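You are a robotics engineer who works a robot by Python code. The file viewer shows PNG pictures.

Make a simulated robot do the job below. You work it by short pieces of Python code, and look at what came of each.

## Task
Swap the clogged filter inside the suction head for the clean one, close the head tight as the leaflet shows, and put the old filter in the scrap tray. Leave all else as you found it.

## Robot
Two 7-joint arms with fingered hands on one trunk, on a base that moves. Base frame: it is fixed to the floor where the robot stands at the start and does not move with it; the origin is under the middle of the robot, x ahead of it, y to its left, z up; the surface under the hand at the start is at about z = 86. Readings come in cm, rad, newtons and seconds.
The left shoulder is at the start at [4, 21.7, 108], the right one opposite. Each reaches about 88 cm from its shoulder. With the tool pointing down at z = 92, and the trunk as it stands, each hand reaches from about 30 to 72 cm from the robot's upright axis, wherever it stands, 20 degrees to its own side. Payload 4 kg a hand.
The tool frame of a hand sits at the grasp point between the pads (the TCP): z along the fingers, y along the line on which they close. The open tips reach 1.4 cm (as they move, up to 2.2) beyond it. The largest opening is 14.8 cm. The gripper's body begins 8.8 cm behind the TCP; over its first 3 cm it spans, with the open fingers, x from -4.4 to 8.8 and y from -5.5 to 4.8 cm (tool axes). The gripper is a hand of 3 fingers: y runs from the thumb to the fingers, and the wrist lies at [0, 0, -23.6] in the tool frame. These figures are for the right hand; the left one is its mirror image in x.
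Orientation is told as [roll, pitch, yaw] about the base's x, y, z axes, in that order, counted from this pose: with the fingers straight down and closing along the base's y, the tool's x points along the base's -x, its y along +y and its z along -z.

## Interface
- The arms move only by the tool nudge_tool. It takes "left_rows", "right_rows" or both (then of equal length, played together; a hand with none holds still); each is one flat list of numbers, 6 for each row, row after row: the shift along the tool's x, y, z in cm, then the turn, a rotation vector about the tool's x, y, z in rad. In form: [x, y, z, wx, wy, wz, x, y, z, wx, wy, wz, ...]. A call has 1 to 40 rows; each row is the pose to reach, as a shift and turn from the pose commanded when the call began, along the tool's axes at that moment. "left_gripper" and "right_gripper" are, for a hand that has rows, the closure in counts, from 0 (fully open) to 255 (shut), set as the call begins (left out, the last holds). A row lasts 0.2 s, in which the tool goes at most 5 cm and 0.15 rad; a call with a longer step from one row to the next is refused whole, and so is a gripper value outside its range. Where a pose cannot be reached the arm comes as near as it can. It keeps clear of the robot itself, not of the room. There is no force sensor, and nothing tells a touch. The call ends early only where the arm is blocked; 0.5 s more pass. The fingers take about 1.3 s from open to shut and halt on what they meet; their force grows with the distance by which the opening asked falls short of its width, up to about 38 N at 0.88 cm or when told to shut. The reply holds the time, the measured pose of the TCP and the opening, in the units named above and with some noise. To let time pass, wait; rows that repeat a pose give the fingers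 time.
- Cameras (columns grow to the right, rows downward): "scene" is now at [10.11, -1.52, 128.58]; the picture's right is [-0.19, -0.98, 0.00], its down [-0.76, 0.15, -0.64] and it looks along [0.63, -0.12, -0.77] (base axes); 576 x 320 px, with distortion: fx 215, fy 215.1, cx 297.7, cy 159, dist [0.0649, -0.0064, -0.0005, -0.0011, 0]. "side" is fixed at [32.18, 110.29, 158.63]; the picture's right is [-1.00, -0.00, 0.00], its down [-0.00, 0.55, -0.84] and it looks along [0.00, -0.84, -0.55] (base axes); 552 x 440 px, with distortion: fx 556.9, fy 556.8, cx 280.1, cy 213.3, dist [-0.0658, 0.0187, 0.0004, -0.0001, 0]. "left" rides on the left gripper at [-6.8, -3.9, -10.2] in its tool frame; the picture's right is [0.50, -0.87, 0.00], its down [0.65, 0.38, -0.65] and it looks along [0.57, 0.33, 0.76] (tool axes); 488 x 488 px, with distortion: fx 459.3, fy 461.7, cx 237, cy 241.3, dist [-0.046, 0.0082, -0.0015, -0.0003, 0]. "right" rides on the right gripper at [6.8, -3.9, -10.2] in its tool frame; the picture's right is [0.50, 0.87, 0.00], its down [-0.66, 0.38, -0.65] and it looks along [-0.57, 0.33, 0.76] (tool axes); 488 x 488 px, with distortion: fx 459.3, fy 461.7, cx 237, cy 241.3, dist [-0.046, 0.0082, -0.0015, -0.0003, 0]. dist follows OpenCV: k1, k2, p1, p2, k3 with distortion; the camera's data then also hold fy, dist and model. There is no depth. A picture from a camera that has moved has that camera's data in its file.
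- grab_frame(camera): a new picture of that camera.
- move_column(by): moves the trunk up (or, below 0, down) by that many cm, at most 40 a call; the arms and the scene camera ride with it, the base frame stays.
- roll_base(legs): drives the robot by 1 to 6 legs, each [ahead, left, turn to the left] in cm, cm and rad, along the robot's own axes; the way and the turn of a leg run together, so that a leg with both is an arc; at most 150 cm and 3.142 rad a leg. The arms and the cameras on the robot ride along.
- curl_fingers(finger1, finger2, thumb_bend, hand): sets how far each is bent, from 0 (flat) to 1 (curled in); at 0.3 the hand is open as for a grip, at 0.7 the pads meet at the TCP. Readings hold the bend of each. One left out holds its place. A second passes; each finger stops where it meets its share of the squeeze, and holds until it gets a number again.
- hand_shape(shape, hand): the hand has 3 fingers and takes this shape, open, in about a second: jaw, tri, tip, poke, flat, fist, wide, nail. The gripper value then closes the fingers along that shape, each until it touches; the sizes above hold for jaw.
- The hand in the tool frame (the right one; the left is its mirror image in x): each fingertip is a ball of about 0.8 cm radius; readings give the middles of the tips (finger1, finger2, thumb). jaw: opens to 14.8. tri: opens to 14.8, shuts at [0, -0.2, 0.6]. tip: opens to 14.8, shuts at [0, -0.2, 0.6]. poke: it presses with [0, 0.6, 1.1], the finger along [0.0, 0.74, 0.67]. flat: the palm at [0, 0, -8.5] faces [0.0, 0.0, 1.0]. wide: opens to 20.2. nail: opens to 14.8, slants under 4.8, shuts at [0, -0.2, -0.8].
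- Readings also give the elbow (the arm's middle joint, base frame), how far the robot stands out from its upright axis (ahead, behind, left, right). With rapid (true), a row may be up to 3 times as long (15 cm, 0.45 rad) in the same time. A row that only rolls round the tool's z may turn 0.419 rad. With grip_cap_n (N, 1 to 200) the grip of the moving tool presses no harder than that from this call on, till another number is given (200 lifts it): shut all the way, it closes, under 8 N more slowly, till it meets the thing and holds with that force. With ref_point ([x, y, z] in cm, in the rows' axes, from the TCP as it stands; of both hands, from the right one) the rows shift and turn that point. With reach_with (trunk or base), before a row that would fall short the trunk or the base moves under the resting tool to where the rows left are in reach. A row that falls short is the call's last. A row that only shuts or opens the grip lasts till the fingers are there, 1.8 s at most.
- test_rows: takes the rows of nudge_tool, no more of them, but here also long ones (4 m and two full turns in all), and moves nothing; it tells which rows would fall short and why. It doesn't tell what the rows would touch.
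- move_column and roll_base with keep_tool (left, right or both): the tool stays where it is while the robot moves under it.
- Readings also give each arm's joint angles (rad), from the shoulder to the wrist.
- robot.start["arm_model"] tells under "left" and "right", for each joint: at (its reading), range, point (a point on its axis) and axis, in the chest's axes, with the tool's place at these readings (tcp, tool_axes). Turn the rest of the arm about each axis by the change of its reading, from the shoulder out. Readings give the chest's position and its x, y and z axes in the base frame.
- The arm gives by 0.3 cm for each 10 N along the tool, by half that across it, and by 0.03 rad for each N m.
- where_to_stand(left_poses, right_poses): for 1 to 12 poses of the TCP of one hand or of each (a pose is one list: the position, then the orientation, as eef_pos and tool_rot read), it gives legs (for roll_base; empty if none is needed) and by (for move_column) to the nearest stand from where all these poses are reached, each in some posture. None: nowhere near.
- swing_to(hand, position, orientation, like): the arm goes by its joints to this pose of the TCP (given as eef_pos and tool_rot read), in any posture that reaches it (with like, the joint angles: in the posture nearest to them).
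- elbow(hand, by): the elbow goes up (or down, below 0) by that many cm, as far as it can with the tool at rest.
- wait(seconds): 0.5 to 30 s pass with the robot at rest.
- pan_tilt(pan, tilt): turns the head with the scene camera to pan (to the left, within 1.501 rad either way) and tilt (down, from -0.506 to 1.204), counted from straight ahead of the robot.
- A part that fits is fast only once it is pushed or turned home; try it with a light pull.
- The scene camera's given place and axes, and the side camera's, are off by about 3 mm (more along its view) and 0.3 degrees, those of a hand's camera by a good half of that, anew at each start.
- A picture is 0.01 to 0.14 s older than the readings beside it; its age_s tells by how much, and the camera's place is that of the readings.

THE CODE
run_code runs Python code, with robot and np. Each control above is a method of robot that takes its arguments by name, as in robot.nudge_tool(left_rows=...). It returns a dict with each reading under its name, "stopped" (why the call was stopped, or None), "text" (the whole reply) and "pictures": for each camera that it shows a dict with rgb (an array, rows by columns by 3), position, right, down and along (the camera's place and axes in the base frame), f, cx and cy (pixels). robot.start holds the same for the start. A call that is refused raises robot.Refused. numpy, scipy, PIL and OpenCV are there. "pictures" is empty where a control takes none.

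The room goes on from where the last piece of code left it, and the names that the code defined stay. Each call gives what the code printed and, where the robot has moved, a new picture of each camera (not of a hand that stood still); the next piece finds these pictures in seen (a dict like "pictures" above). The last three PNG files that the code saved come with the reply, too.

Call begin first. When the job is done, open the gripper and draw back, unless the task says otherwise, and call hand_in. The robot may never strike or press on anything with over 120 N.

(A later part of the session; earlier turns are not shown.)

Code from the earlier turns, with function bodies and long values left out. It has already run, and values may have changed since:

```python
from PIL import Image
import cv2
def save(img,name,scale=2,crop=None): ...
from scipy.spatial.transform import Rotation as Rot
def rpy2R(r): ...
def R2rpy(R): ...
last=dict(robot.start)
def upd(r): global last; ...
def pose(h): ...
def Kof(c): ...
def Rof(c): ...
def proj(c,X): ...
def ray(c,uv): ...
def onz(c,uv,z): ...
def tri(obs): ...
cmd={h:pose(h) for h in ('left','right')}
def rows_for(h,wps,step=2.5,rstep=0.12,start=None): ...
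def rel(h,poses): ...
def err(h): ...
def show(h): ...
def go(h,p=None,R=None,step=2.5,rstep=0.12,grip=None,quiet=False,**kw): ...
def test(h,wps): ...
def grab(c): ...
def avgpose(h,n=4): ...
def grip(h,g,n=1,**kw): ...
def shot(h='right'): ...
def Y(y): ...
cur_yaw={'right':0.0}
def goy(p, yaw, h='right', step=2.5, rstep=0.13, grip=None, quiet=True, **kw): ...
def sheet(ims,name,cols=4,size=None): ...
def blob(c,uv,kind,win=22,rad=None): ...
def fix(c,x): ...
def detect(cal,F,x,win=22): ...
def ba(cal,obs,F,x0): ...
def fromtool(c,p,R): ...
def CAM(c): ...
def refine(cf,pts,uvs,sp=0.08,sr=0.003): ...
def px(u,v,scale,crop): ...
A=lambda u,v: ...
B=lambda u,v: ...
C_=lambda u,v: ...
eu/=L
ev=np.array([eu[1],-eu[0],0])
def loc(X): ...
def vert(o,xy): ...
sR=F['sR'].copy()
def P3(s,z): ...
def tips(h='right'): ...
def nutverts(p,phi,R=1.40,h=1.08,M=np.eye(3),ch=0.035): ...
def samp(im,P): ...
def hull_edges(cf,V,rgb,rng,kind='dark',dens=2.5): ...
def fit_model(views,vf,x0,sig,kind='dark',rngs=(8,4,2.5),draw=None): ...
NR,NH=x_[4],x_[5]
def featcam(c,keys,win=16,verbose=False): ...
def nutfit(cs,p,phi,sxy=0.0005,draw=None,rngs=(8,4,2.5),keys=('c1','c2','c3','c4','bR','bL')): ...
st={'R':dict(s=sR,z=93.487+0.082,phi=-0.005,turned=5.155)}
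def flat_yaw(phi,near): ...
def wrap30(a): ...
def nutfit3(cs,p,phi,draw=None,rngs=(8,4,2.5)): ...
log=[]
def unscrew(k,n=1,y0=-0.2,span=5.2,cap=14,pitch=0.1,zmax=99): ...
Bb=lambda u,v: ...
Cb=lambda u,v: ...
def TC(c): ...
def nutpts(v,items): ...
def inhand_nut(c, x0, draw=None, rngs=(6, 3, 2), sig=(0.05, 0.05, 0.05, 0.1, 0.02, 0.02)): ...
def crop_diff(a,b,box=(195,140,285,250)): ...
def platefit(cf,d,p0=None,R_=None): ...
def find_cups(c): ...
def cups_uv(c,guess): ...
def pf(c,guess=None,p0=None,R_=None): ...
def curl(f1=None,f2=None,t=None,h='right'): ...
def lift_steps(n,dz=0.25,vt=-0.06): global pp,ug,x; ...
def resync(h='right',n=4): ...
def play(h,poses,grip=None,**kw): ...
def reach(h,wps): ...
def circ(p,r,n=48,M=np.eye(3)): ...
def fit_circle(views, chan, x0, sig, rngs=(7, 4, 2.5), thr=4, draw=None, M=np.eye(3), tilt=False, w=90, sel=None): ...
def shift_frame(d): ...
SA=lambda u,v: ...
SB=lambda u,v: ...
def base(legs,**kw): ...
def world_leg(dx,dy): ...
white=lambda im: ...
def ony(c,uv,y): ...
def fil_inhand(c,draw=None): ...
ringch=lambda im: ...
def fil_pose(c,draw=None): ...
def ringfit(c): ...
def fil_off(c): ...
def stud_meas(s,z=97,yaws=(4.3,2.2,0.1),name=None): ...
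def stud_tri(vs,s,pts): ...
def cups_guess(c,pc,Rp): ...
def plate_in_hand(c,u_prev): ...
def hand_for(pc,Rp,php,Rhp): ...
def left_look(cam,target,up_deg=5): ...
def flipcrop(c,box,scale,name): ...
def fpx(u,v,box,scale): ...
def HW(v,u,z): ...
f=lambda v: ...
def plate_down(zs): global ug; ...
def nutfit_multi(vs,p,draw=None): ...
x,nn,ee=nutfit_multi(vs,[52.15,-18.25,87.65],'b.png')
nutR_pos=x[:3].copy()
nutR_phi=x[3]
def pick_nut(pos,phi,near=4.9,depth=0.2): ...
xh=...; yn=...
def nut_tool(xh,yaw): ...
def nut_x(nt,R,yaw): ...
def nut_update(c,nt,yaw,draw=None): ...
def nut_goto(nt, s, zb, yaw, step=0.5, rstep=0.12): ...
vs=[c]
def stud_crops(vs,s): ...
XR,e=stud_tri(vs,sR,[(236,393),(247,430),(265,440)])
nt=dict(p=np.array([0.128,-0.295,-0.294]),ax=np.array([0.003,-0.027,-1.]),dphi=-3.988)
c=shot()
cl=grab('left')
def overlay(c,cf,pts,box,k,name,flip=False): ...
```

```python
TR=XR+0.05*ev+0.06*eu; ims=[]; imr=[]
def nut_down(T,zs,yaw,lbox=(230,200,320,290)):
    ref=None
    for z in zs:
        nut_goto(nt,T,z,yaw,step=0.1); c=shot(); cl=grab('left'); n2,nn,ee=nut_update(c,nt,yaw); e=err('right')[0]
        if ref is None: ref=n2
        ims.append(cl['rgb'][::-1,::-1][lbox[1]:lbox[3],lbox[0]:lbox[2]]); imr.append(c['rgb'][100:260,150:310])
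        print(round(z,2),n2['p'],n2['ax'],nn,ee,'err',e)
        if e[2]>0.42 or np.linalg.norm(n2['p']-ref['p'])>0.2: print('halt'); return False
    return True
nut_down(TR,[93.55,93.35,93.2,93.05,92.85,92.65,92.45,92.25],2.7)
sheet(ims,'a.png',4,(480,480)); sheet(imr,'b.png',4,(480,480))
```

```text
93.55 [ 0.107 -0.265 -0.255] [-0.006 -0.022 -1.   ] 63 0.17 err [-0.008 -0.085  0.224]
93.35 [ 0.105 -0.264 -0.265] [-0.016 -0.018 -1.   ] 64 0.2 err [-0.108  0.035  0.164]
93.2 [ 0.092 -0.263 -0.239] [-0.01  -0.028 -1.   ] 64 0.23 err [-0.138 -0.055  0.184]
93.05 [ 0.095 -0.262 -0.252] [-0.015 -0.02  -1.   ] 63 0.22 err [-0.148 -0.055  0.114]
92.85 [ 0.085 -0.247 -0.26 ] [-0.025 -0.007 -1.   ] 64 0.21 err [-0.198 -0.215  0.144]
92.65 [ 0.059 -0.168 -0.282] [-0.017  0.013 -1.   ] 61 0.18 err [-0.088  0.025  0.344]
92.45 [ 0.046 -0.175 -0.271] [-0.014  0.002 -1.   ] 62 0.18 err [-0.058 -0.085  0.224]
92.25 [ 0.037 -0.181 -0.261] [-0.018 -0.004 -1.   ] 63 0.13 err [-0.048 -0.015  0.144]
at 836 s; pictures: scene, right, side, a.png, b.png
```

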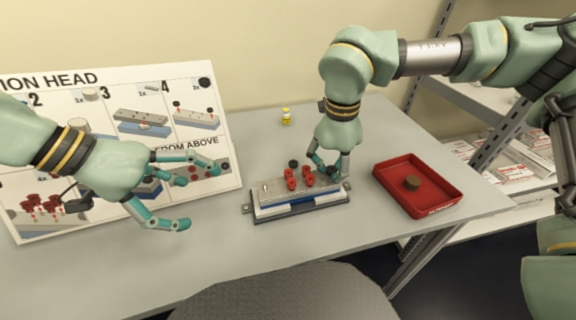

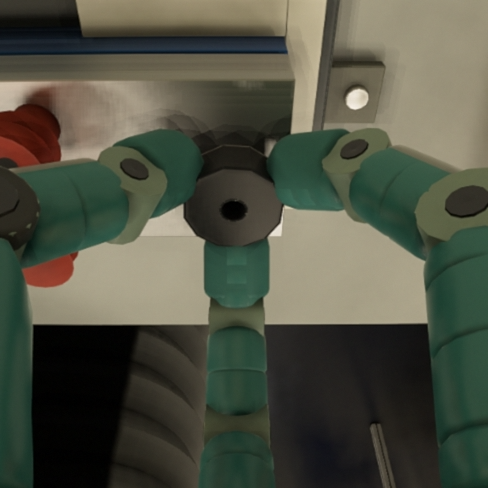

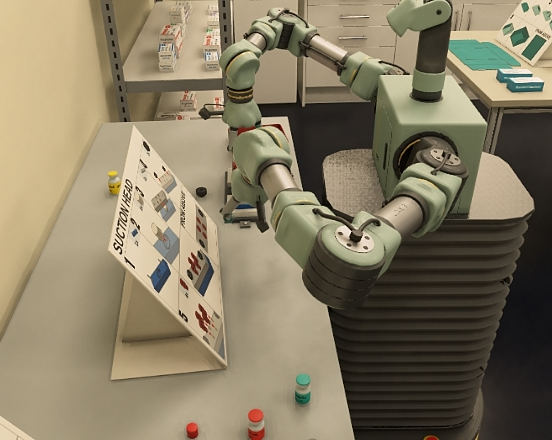

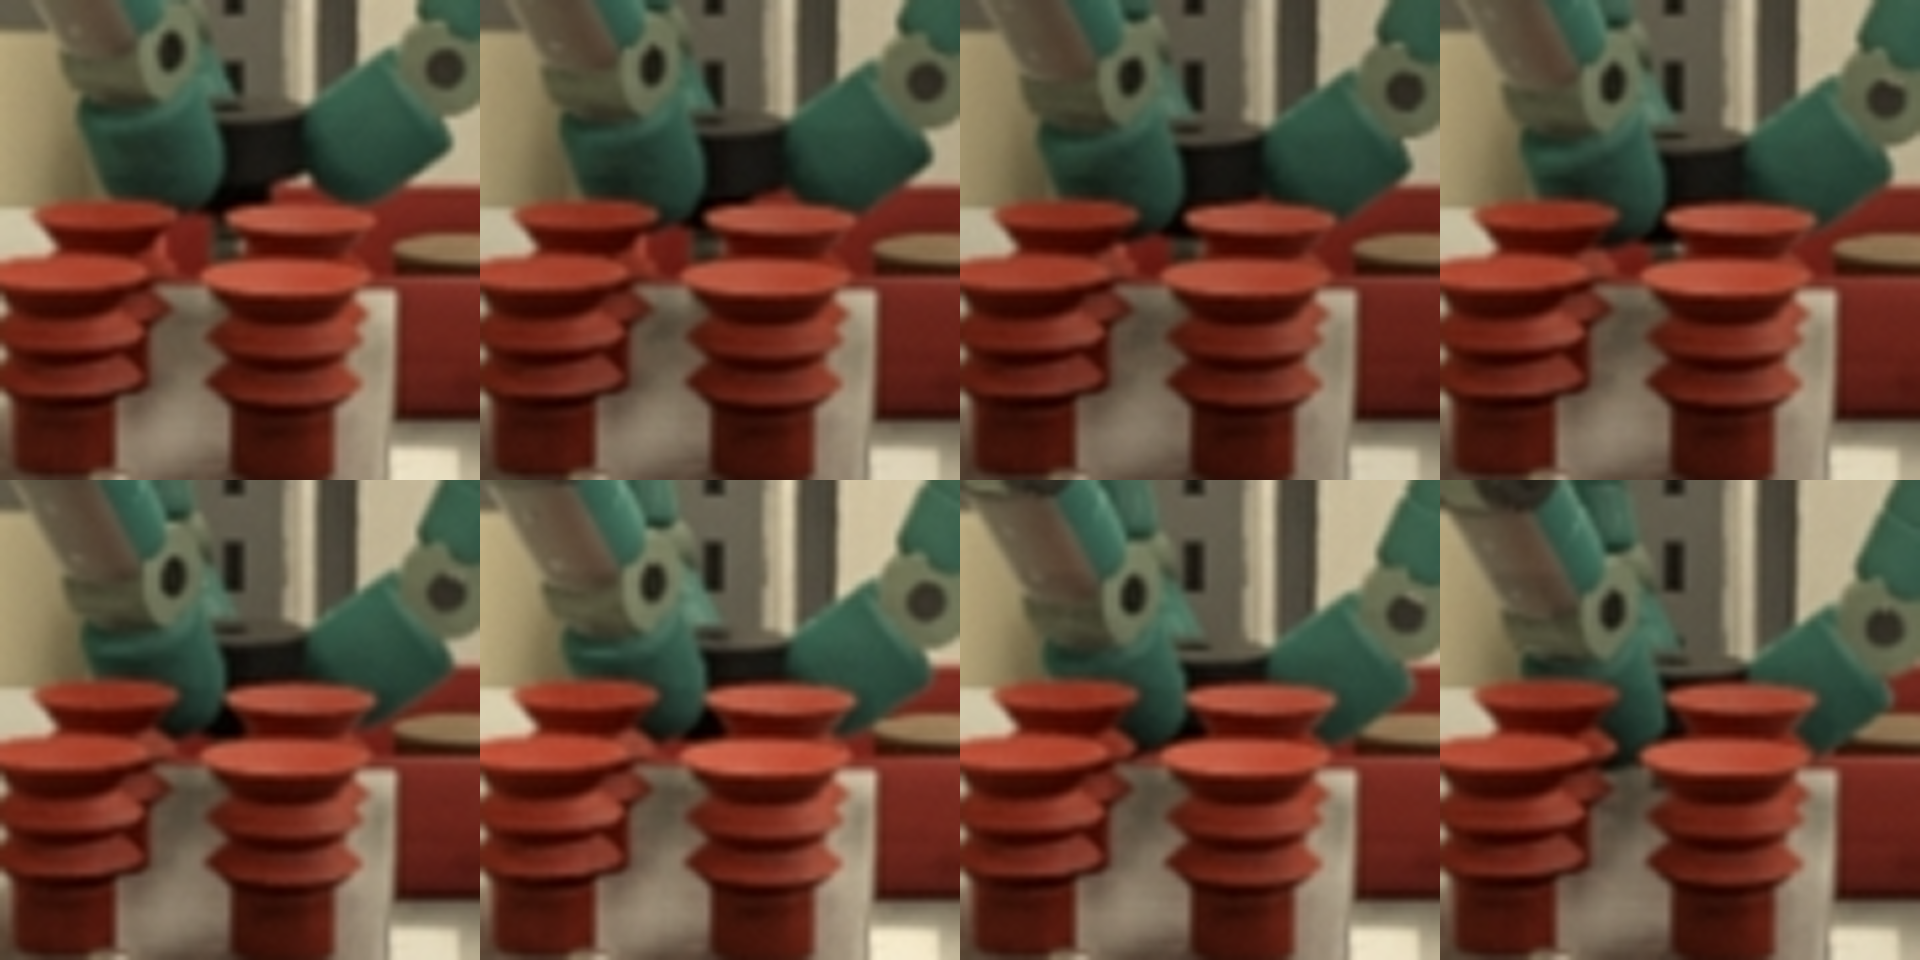

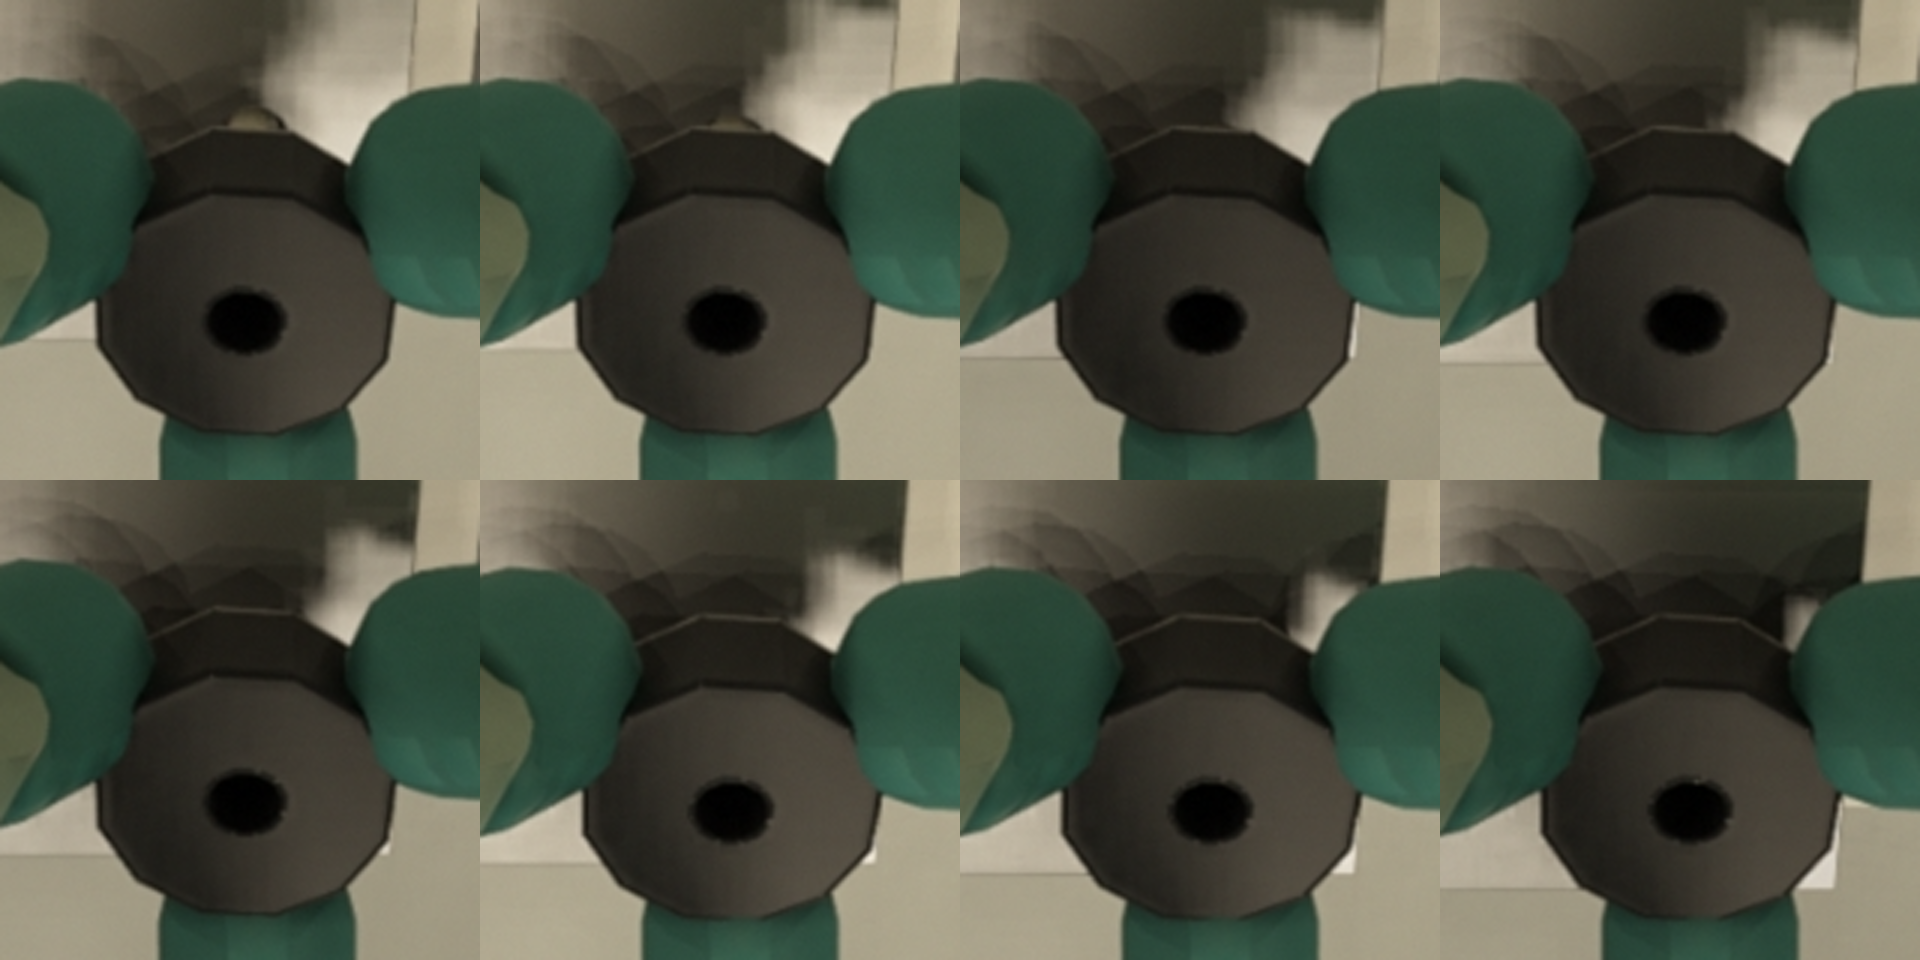

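```python
c=shot(); cl=grab('left'); cs=grab('scene')
n2,nn,ee=nut_update(c,nt,2.7,draw='a.png'); print(n2,nn,ee,err('right'))
flipcrop(cl,(180,140,380,340),4,'b.png'); save(cs['rgb'],'c.png',2)
```

```text
{'p': array([ 0.036, -0.18 , -0.262]), 'ax': array([-0.02 , -0.001, -1.   ]), 'dphi': np.float64(-3.986117332158389)} 62 0.1 (array([-0.048, -0.015,  0.144]), array([-0.005,  0.   , -0.002]))
at 836 s; pictures: a.png, b.png, c.png
```

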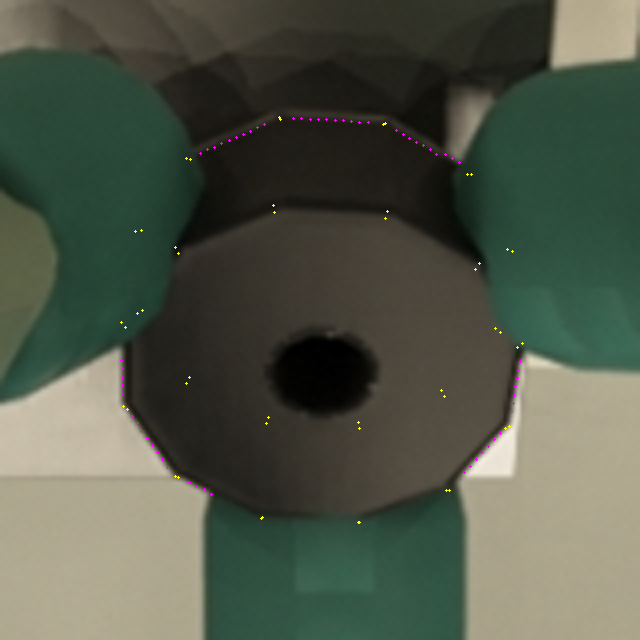

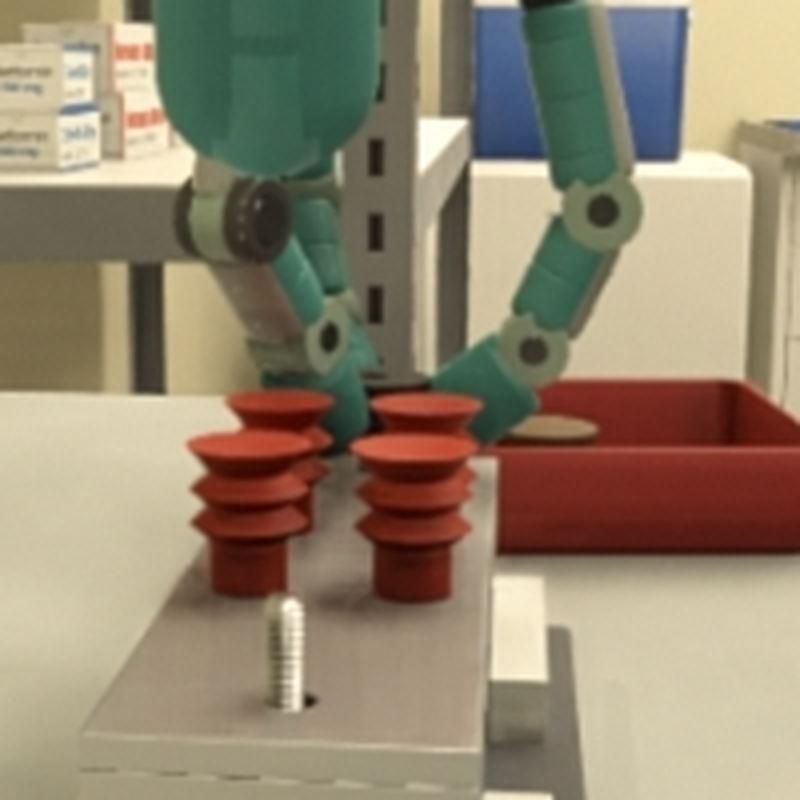

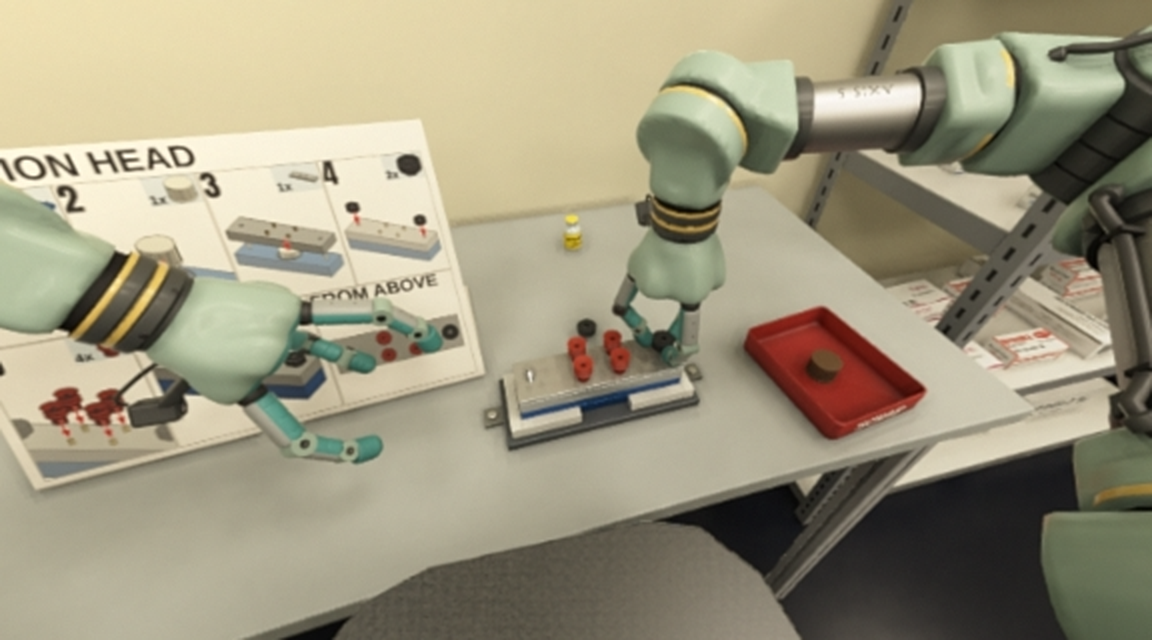

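```python
p0=cmd['right'][0].copy(); ims=[]
for dz in (0.08,0.16,0.24,0.32):
    goy(p0-[0,0,dz],2.7,step=0.1); c=shot(); n2,nn,ee=nut_update(c,n2,2.7); e=err('right')[0]
    top=c['cp']+c['cR']@n2['p']
    print(dz,n2['p'],n2['ax'],nn,ee,'top',top,'err',e,tips()[:,2])
    ims.append(c['rgb'][100:260,150:310])
    if e[2]>0.35: break
sheet(ims,'a.png',4,(320,320))
```

```text
0.08 [ 0.038 -0.189 -0.262] [-0.016  0.004 -1.   ] 60 0.21 top [ 42.313 -15.6    93.858] err [-0.078 -0.065  0.144] [0.34 0.45 0.41]
0.16 [ 0.038 -0.199 -0.264] [-0.02   0.003 -1.   ] 60 0.21 top [ 42.318 -15.591  93.78 ] err [-0.088 -0.065  0.224] [0.34 0.45 0.48]
0.24 [ 0.04  -0.195 -0.27 ] [-0.016  0.004 -1.   ] 62 0.22 top [ 42.318 -15.595  93.706] err [-0.088 -0.055  0.284] [0.34 0.45 0.38]
0.32 [ 0.04  -0.2   -0.296] [-0.016 -0.003 -1.   ] 60 0.21 top [ 42.32  -15.591  93.652] err [-0.088 -0.075  0.344] [0.34 0.45 0.34]
at 838 s; pictures: scene, side, a.png
```

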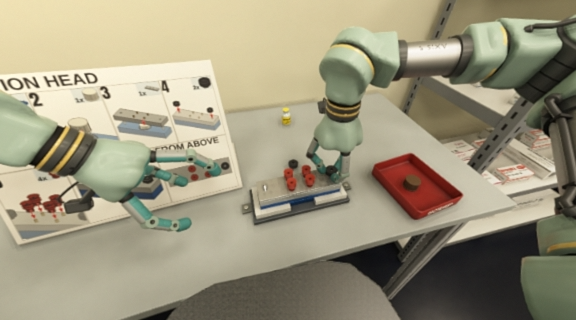

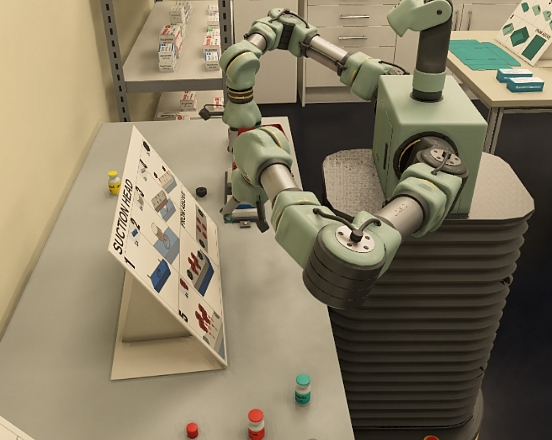

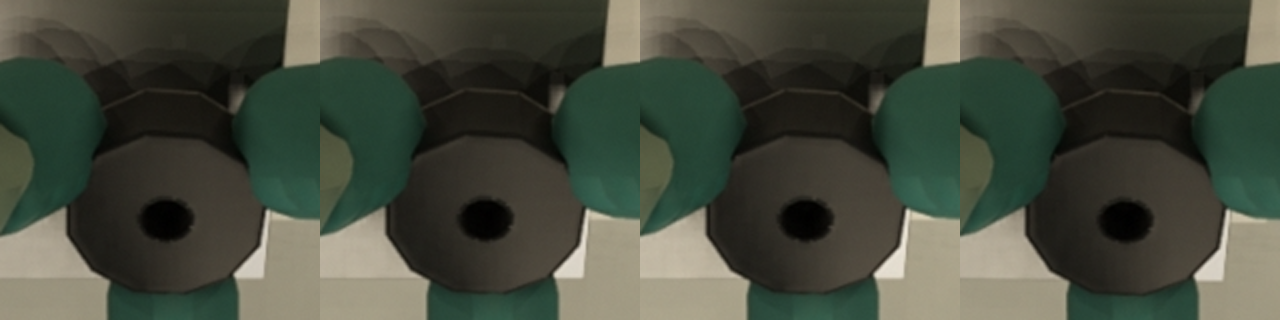

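```python
ax0=np.array([42.33,-15.61,93.72]); off=n2['p'].copy()
ys=np.linspace(2.7,-0.2,20)[1:]
poses=[(ax0-[0,0,0.1*(2.7-y)/6.283]-Y(y)@off,Y(y)) for y in ys]
for ch in (poses[:7],poses[7:13],poses[13:]):
    play('right',ch); c=shot(); y=np.arctan2(0,1)
    yy=ys[len(poses)-1 if ch is poses[13:] else 0]
    print(err('right'),tips().ravel())
cur_yaw['right']=-0.2
n3,nn,ee=nut_update(c,n2,-0.2,draw='b.png'); print(n3,nn,ee)
goy(cmd['right'][0]+[0,0,0.1],-0.2)
grip('right',185,2)
S_=st['R']; 
goy(P3(ax0,93.8),-0.2); ca=shot(); goy(None,2.4,rstep=0.3); cm=shot(); goy(None,4.9,rstep=0.3); cb=shot()
x,nn,ee=nutfit3([ca,cm,cb],P3(ax0,93.8),n3['dphi']-0.2,draw='a.png'); print(x,wrap30(x[3]),nn,ee)
```

```text
(array([-0.068, -0.018,  0.233]), array([-0.002, -0.001,  0.006])) [ 1.48  0.85  0.42 -1.41  0.95  0.43 -0.04 -2.02  0.34]
(array([-0.009, -0.067,  0.297]), array([-0.004, -0.002,  0.006])) [ 1.44  0.79  0.39 -1.41  0.76  0.37  0.   -1.97  0.5 ]
(array([-0.049, -0.028,  0.312]), array([ 0.002, -0.006,  0.004])) [ 1.44  0.79  0.39 -1.5   0.79  0.36  0.   -1.97  0.5 ]
{'p': array([ 0.042, -0.273, -0.293]), 'ax': array([-0.021,  0.004, -1.   ]), 'dphi': np.float64(-3.9863467797664836)} 63 0.16
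[ 42.354 -15.633  93.785  -4.175] 0.013461389990031936 326 0.5369125866657629
at 851 s; pictures: scene, right, side, b.png, a.png
```

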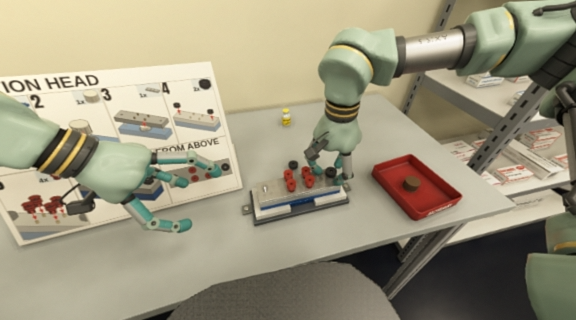

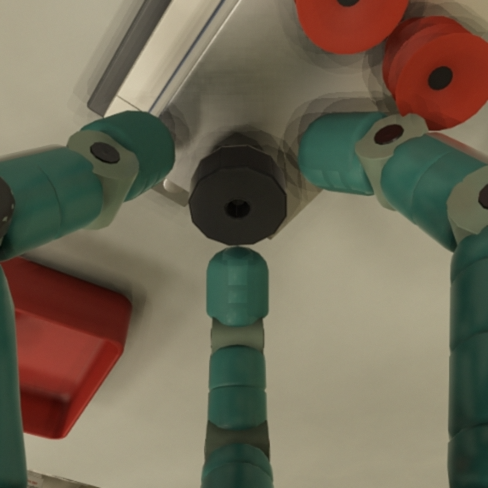

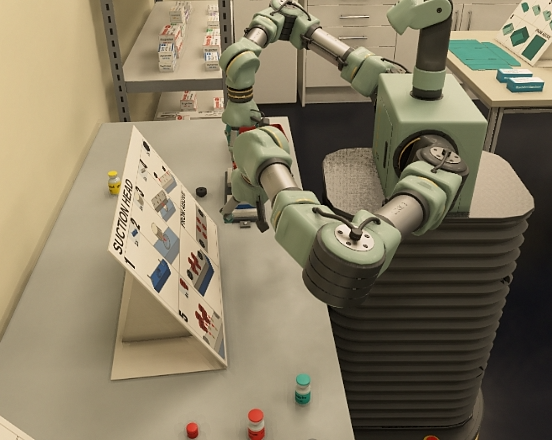

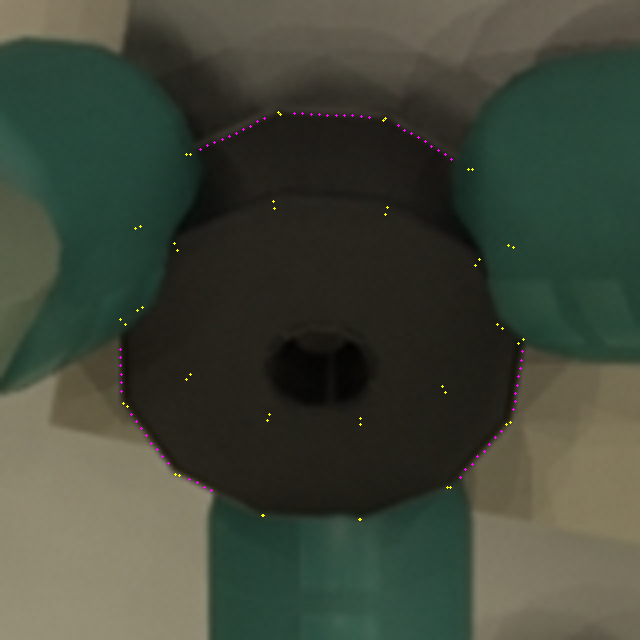

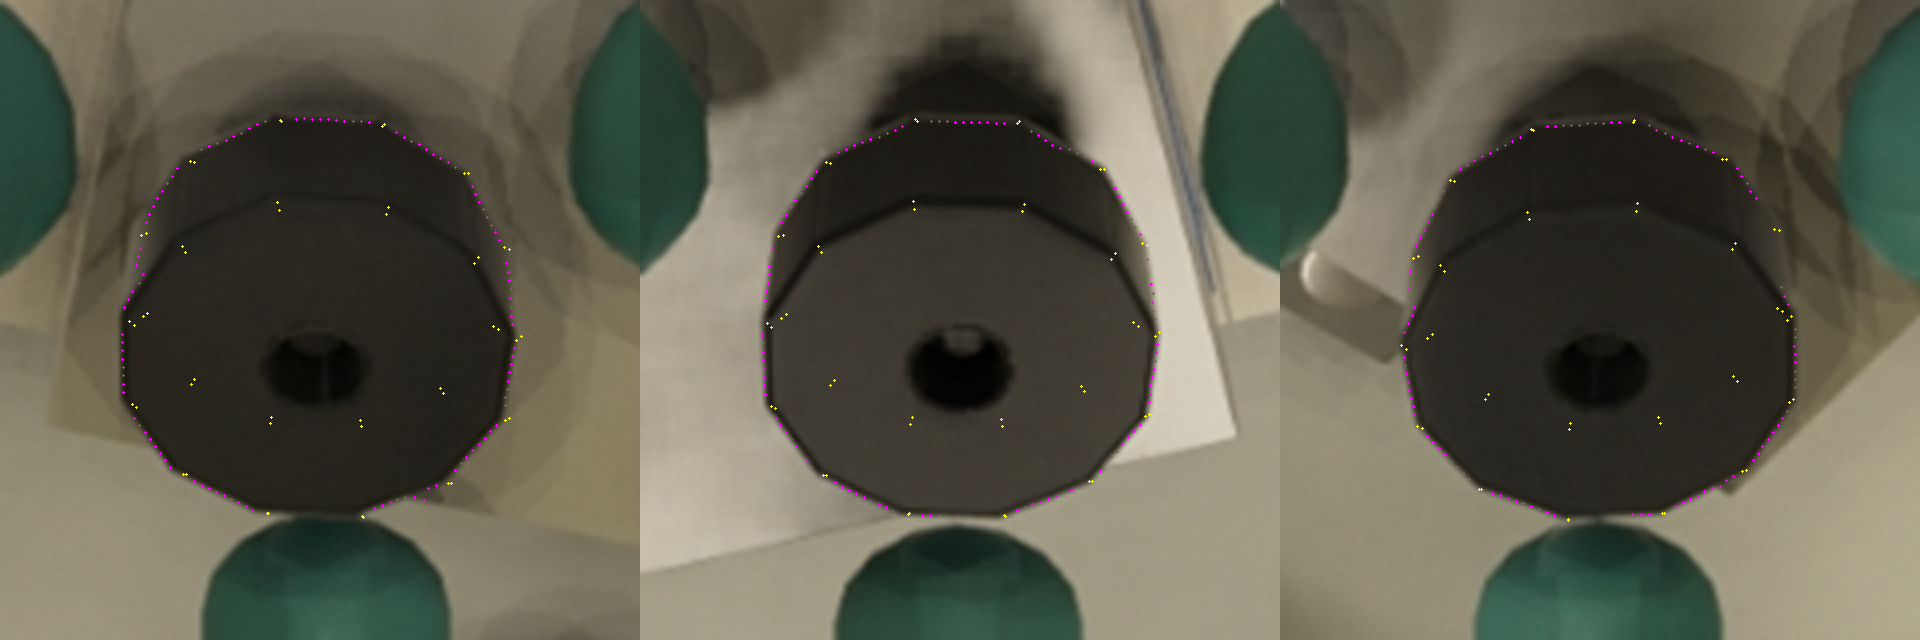

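```python
st['R']=dict(s=np.array([42.36,-15.64,93.35]),z=x[2],phi=wrap30(x[3]),turned=0.0,z0=x[2])
def screw(k,n=1,y0=4.9,y1=-0.2,cap=14,pitch=0.1,press=0.06,parts=1):
    S_=st[k]; ims=[]
    for i in range(n):
        ya=flat_yaw(S_['phi'],y0-0.15); yb=y1
        goy(P3(S_['s'],S_['z']),ya,rstep=0.25)
        grip('right',255,2,grip_cap_n=cap); g0=last['right_finger_gap']; c=shot()
        xh,nn,ee=inhand_nut(c,[0,0,0.0,S_['phi'],0,0],rngs=(6,3,2)); d0=xh[3]-ya
        goy(P3(S_['s'],S_['z']-press),ya)
        for j in range(1,parts+1):
            y=ya+(yb-ya)*j/parts
            goy(P3(S_['s'],S_['z']-press+pitch*(y-ya)/6.283),y,rstep=0.2 if parts==1 else 0.1)
            if parts>1:
                cg=shot(); xh,nn,ee=inhand_nut(cg,[0,0,0.05,d0+y,0,0],rngs=(8,4,2.5)); e=err('right')
                print('  yaw %.2f'%y,'lag in hand %.3f'%(xh[3]-y-d0),xh[:3],nn,round(ee,2),'gap',last['right_finger_gap'],'err',e[0],e[1])
                ims.append(cg['rgb'][80:330,110:360])
        g1=last['right_finger_gap']; e=err('right'); cg=shot()
        grip('right',185,2); goy(P3(S_['s'],S_['z']),yb); ca=shot()
        goy(None,2.4,rstep=0.3); cm=shot()
        goy(None,4.75,rstep=0.3); cb=shot()
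        ph=S_['phi']+(yb-ya); zz=S_['z']+pitch*(yb-ya)/6.283
        x,nn,ee=nutfit_multi([ca,cm,cb],P3(S_['s'],zz),draw='a.png')
        S_['turned']+=(ya-yb)-wrap30(x[3]-ph); S_['phi']=wrap30(x[3]); S_['z']=0.6*zz+0.4*x[2]
        print(k,'turns %.2f z %.3f expected %.3f phi %.3f slip %.3f'%(S_['turned']/6.283,x[2],S_['z0']-pitch*S_['turned']/6.283,S_['phi'],wrap30(x[3]-ph)),'xy',x[:2]-S_['s'][:2],'fit',nn,round(ee,2),'gap',g0,g1,'err',e[0],e[1],'t',last['time_s'])
        log.append((k,-S_['turned'],x,[ca,cm,cb]))
        ims+=[cg['rgb'][80:330,110:360],cm['rgb'][80:330,110:360]]
        if abs(x[2]-zz)>0.13 or ee>0.9 or abs(wrap30(x[3]-ph))>0.1: print('unexpected'); break
    return ims
ims=screw('R',2); sheet(ims,'b.png',4,(400,400))
```

```text
R turns 0.83 z 93.741 expected 93.703 phi 0.049 slip -0.013 xy [0.037 0.036] fit 293 0.47 gap 2.28 2.18 err [-0.07  -0.08   0.077] [-0.005  0.003  0.002] t 867.1
R turns 1.58 z 93.673 expected 93.628 phi 0.053 slip -0.009 xy [0.007 0.01 ] fit 327 0.5 gap 2.2 2.24 err [-0.17  -0.18   0.117] [-0.002  0.     0.002] t 882.2
at 882 s; pictures: scene, right, side, a.png, b.png
```

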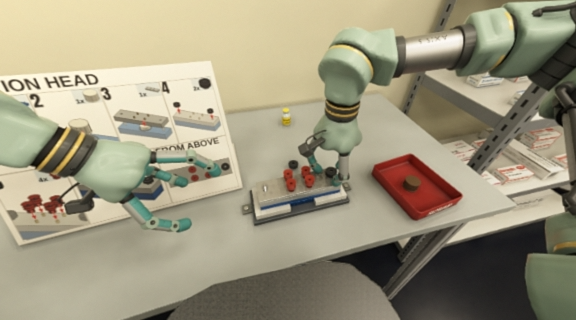

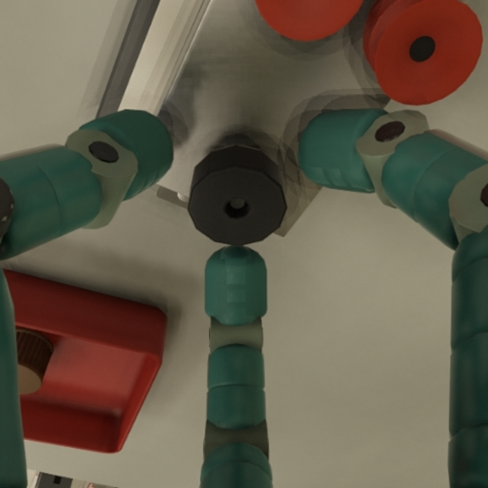

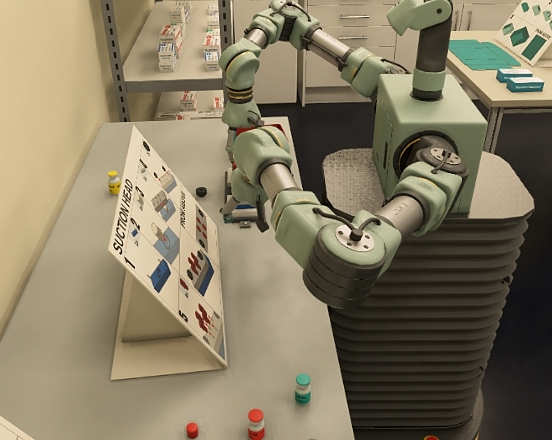

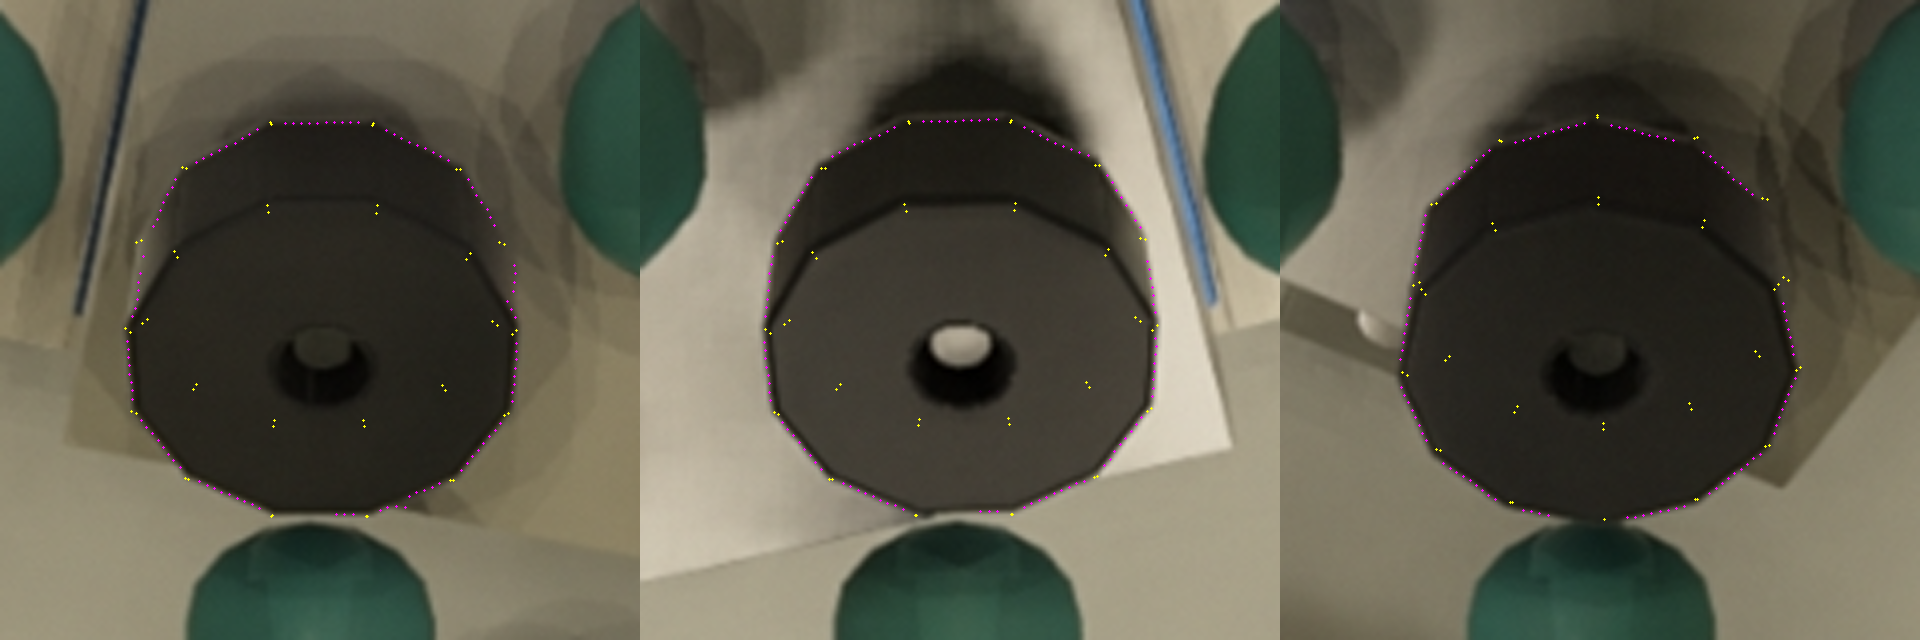

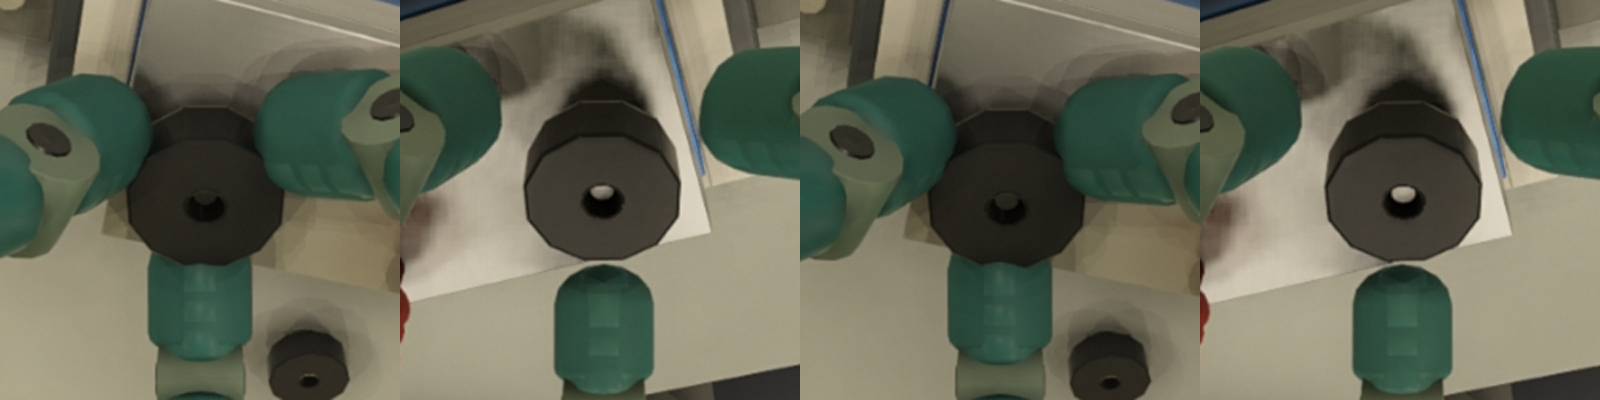

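```python
st['R']['s'][:2]+=[0.02,0.02]
ims=screw('R',1,parts=4); sheet(ims,'b.png',3,(400,400))
```

```text
yaw 3.33 lag in hand 0.027 [-0.048 -0.008  0.039] 60 0.21 gap 2.25 err [-0.05  -0.22   0.214] [-0.005 -0.002  0.004]
  yaw 2.15 lag in hand 0.051 [-0.024  0.011  0.048] 59 0.2 gap 2.18 err [-0.05  -0.22   0.222] [-0.002 -0.001  0.001]
  yaw 0.98 lag in hand 0.007 [0.    0.041 0.061] 60 0.21 gap 2.25 err [-0.12  -0.03   0.051] [-0.001  0.004  0.005]
  yaw -0.20 lag in hand 0.042 [0.013 0.013 0.073] 60 0.15 gap 2.28 err [-0.15 -0.04  0.05] [-0.003 -0.005  0.006]
R turns 2.32 z 93.638 expected 93.553 phi 0.096 slip 0.034 xy [-0.005  0.007] fit 318 0.46 gap 2.22 2.28 err [-0.15 -0.04  0.05] [-0.003 -0.005  0.006] t 902.9
at 903 s; pictures: scene, side, a.png, b.png
```

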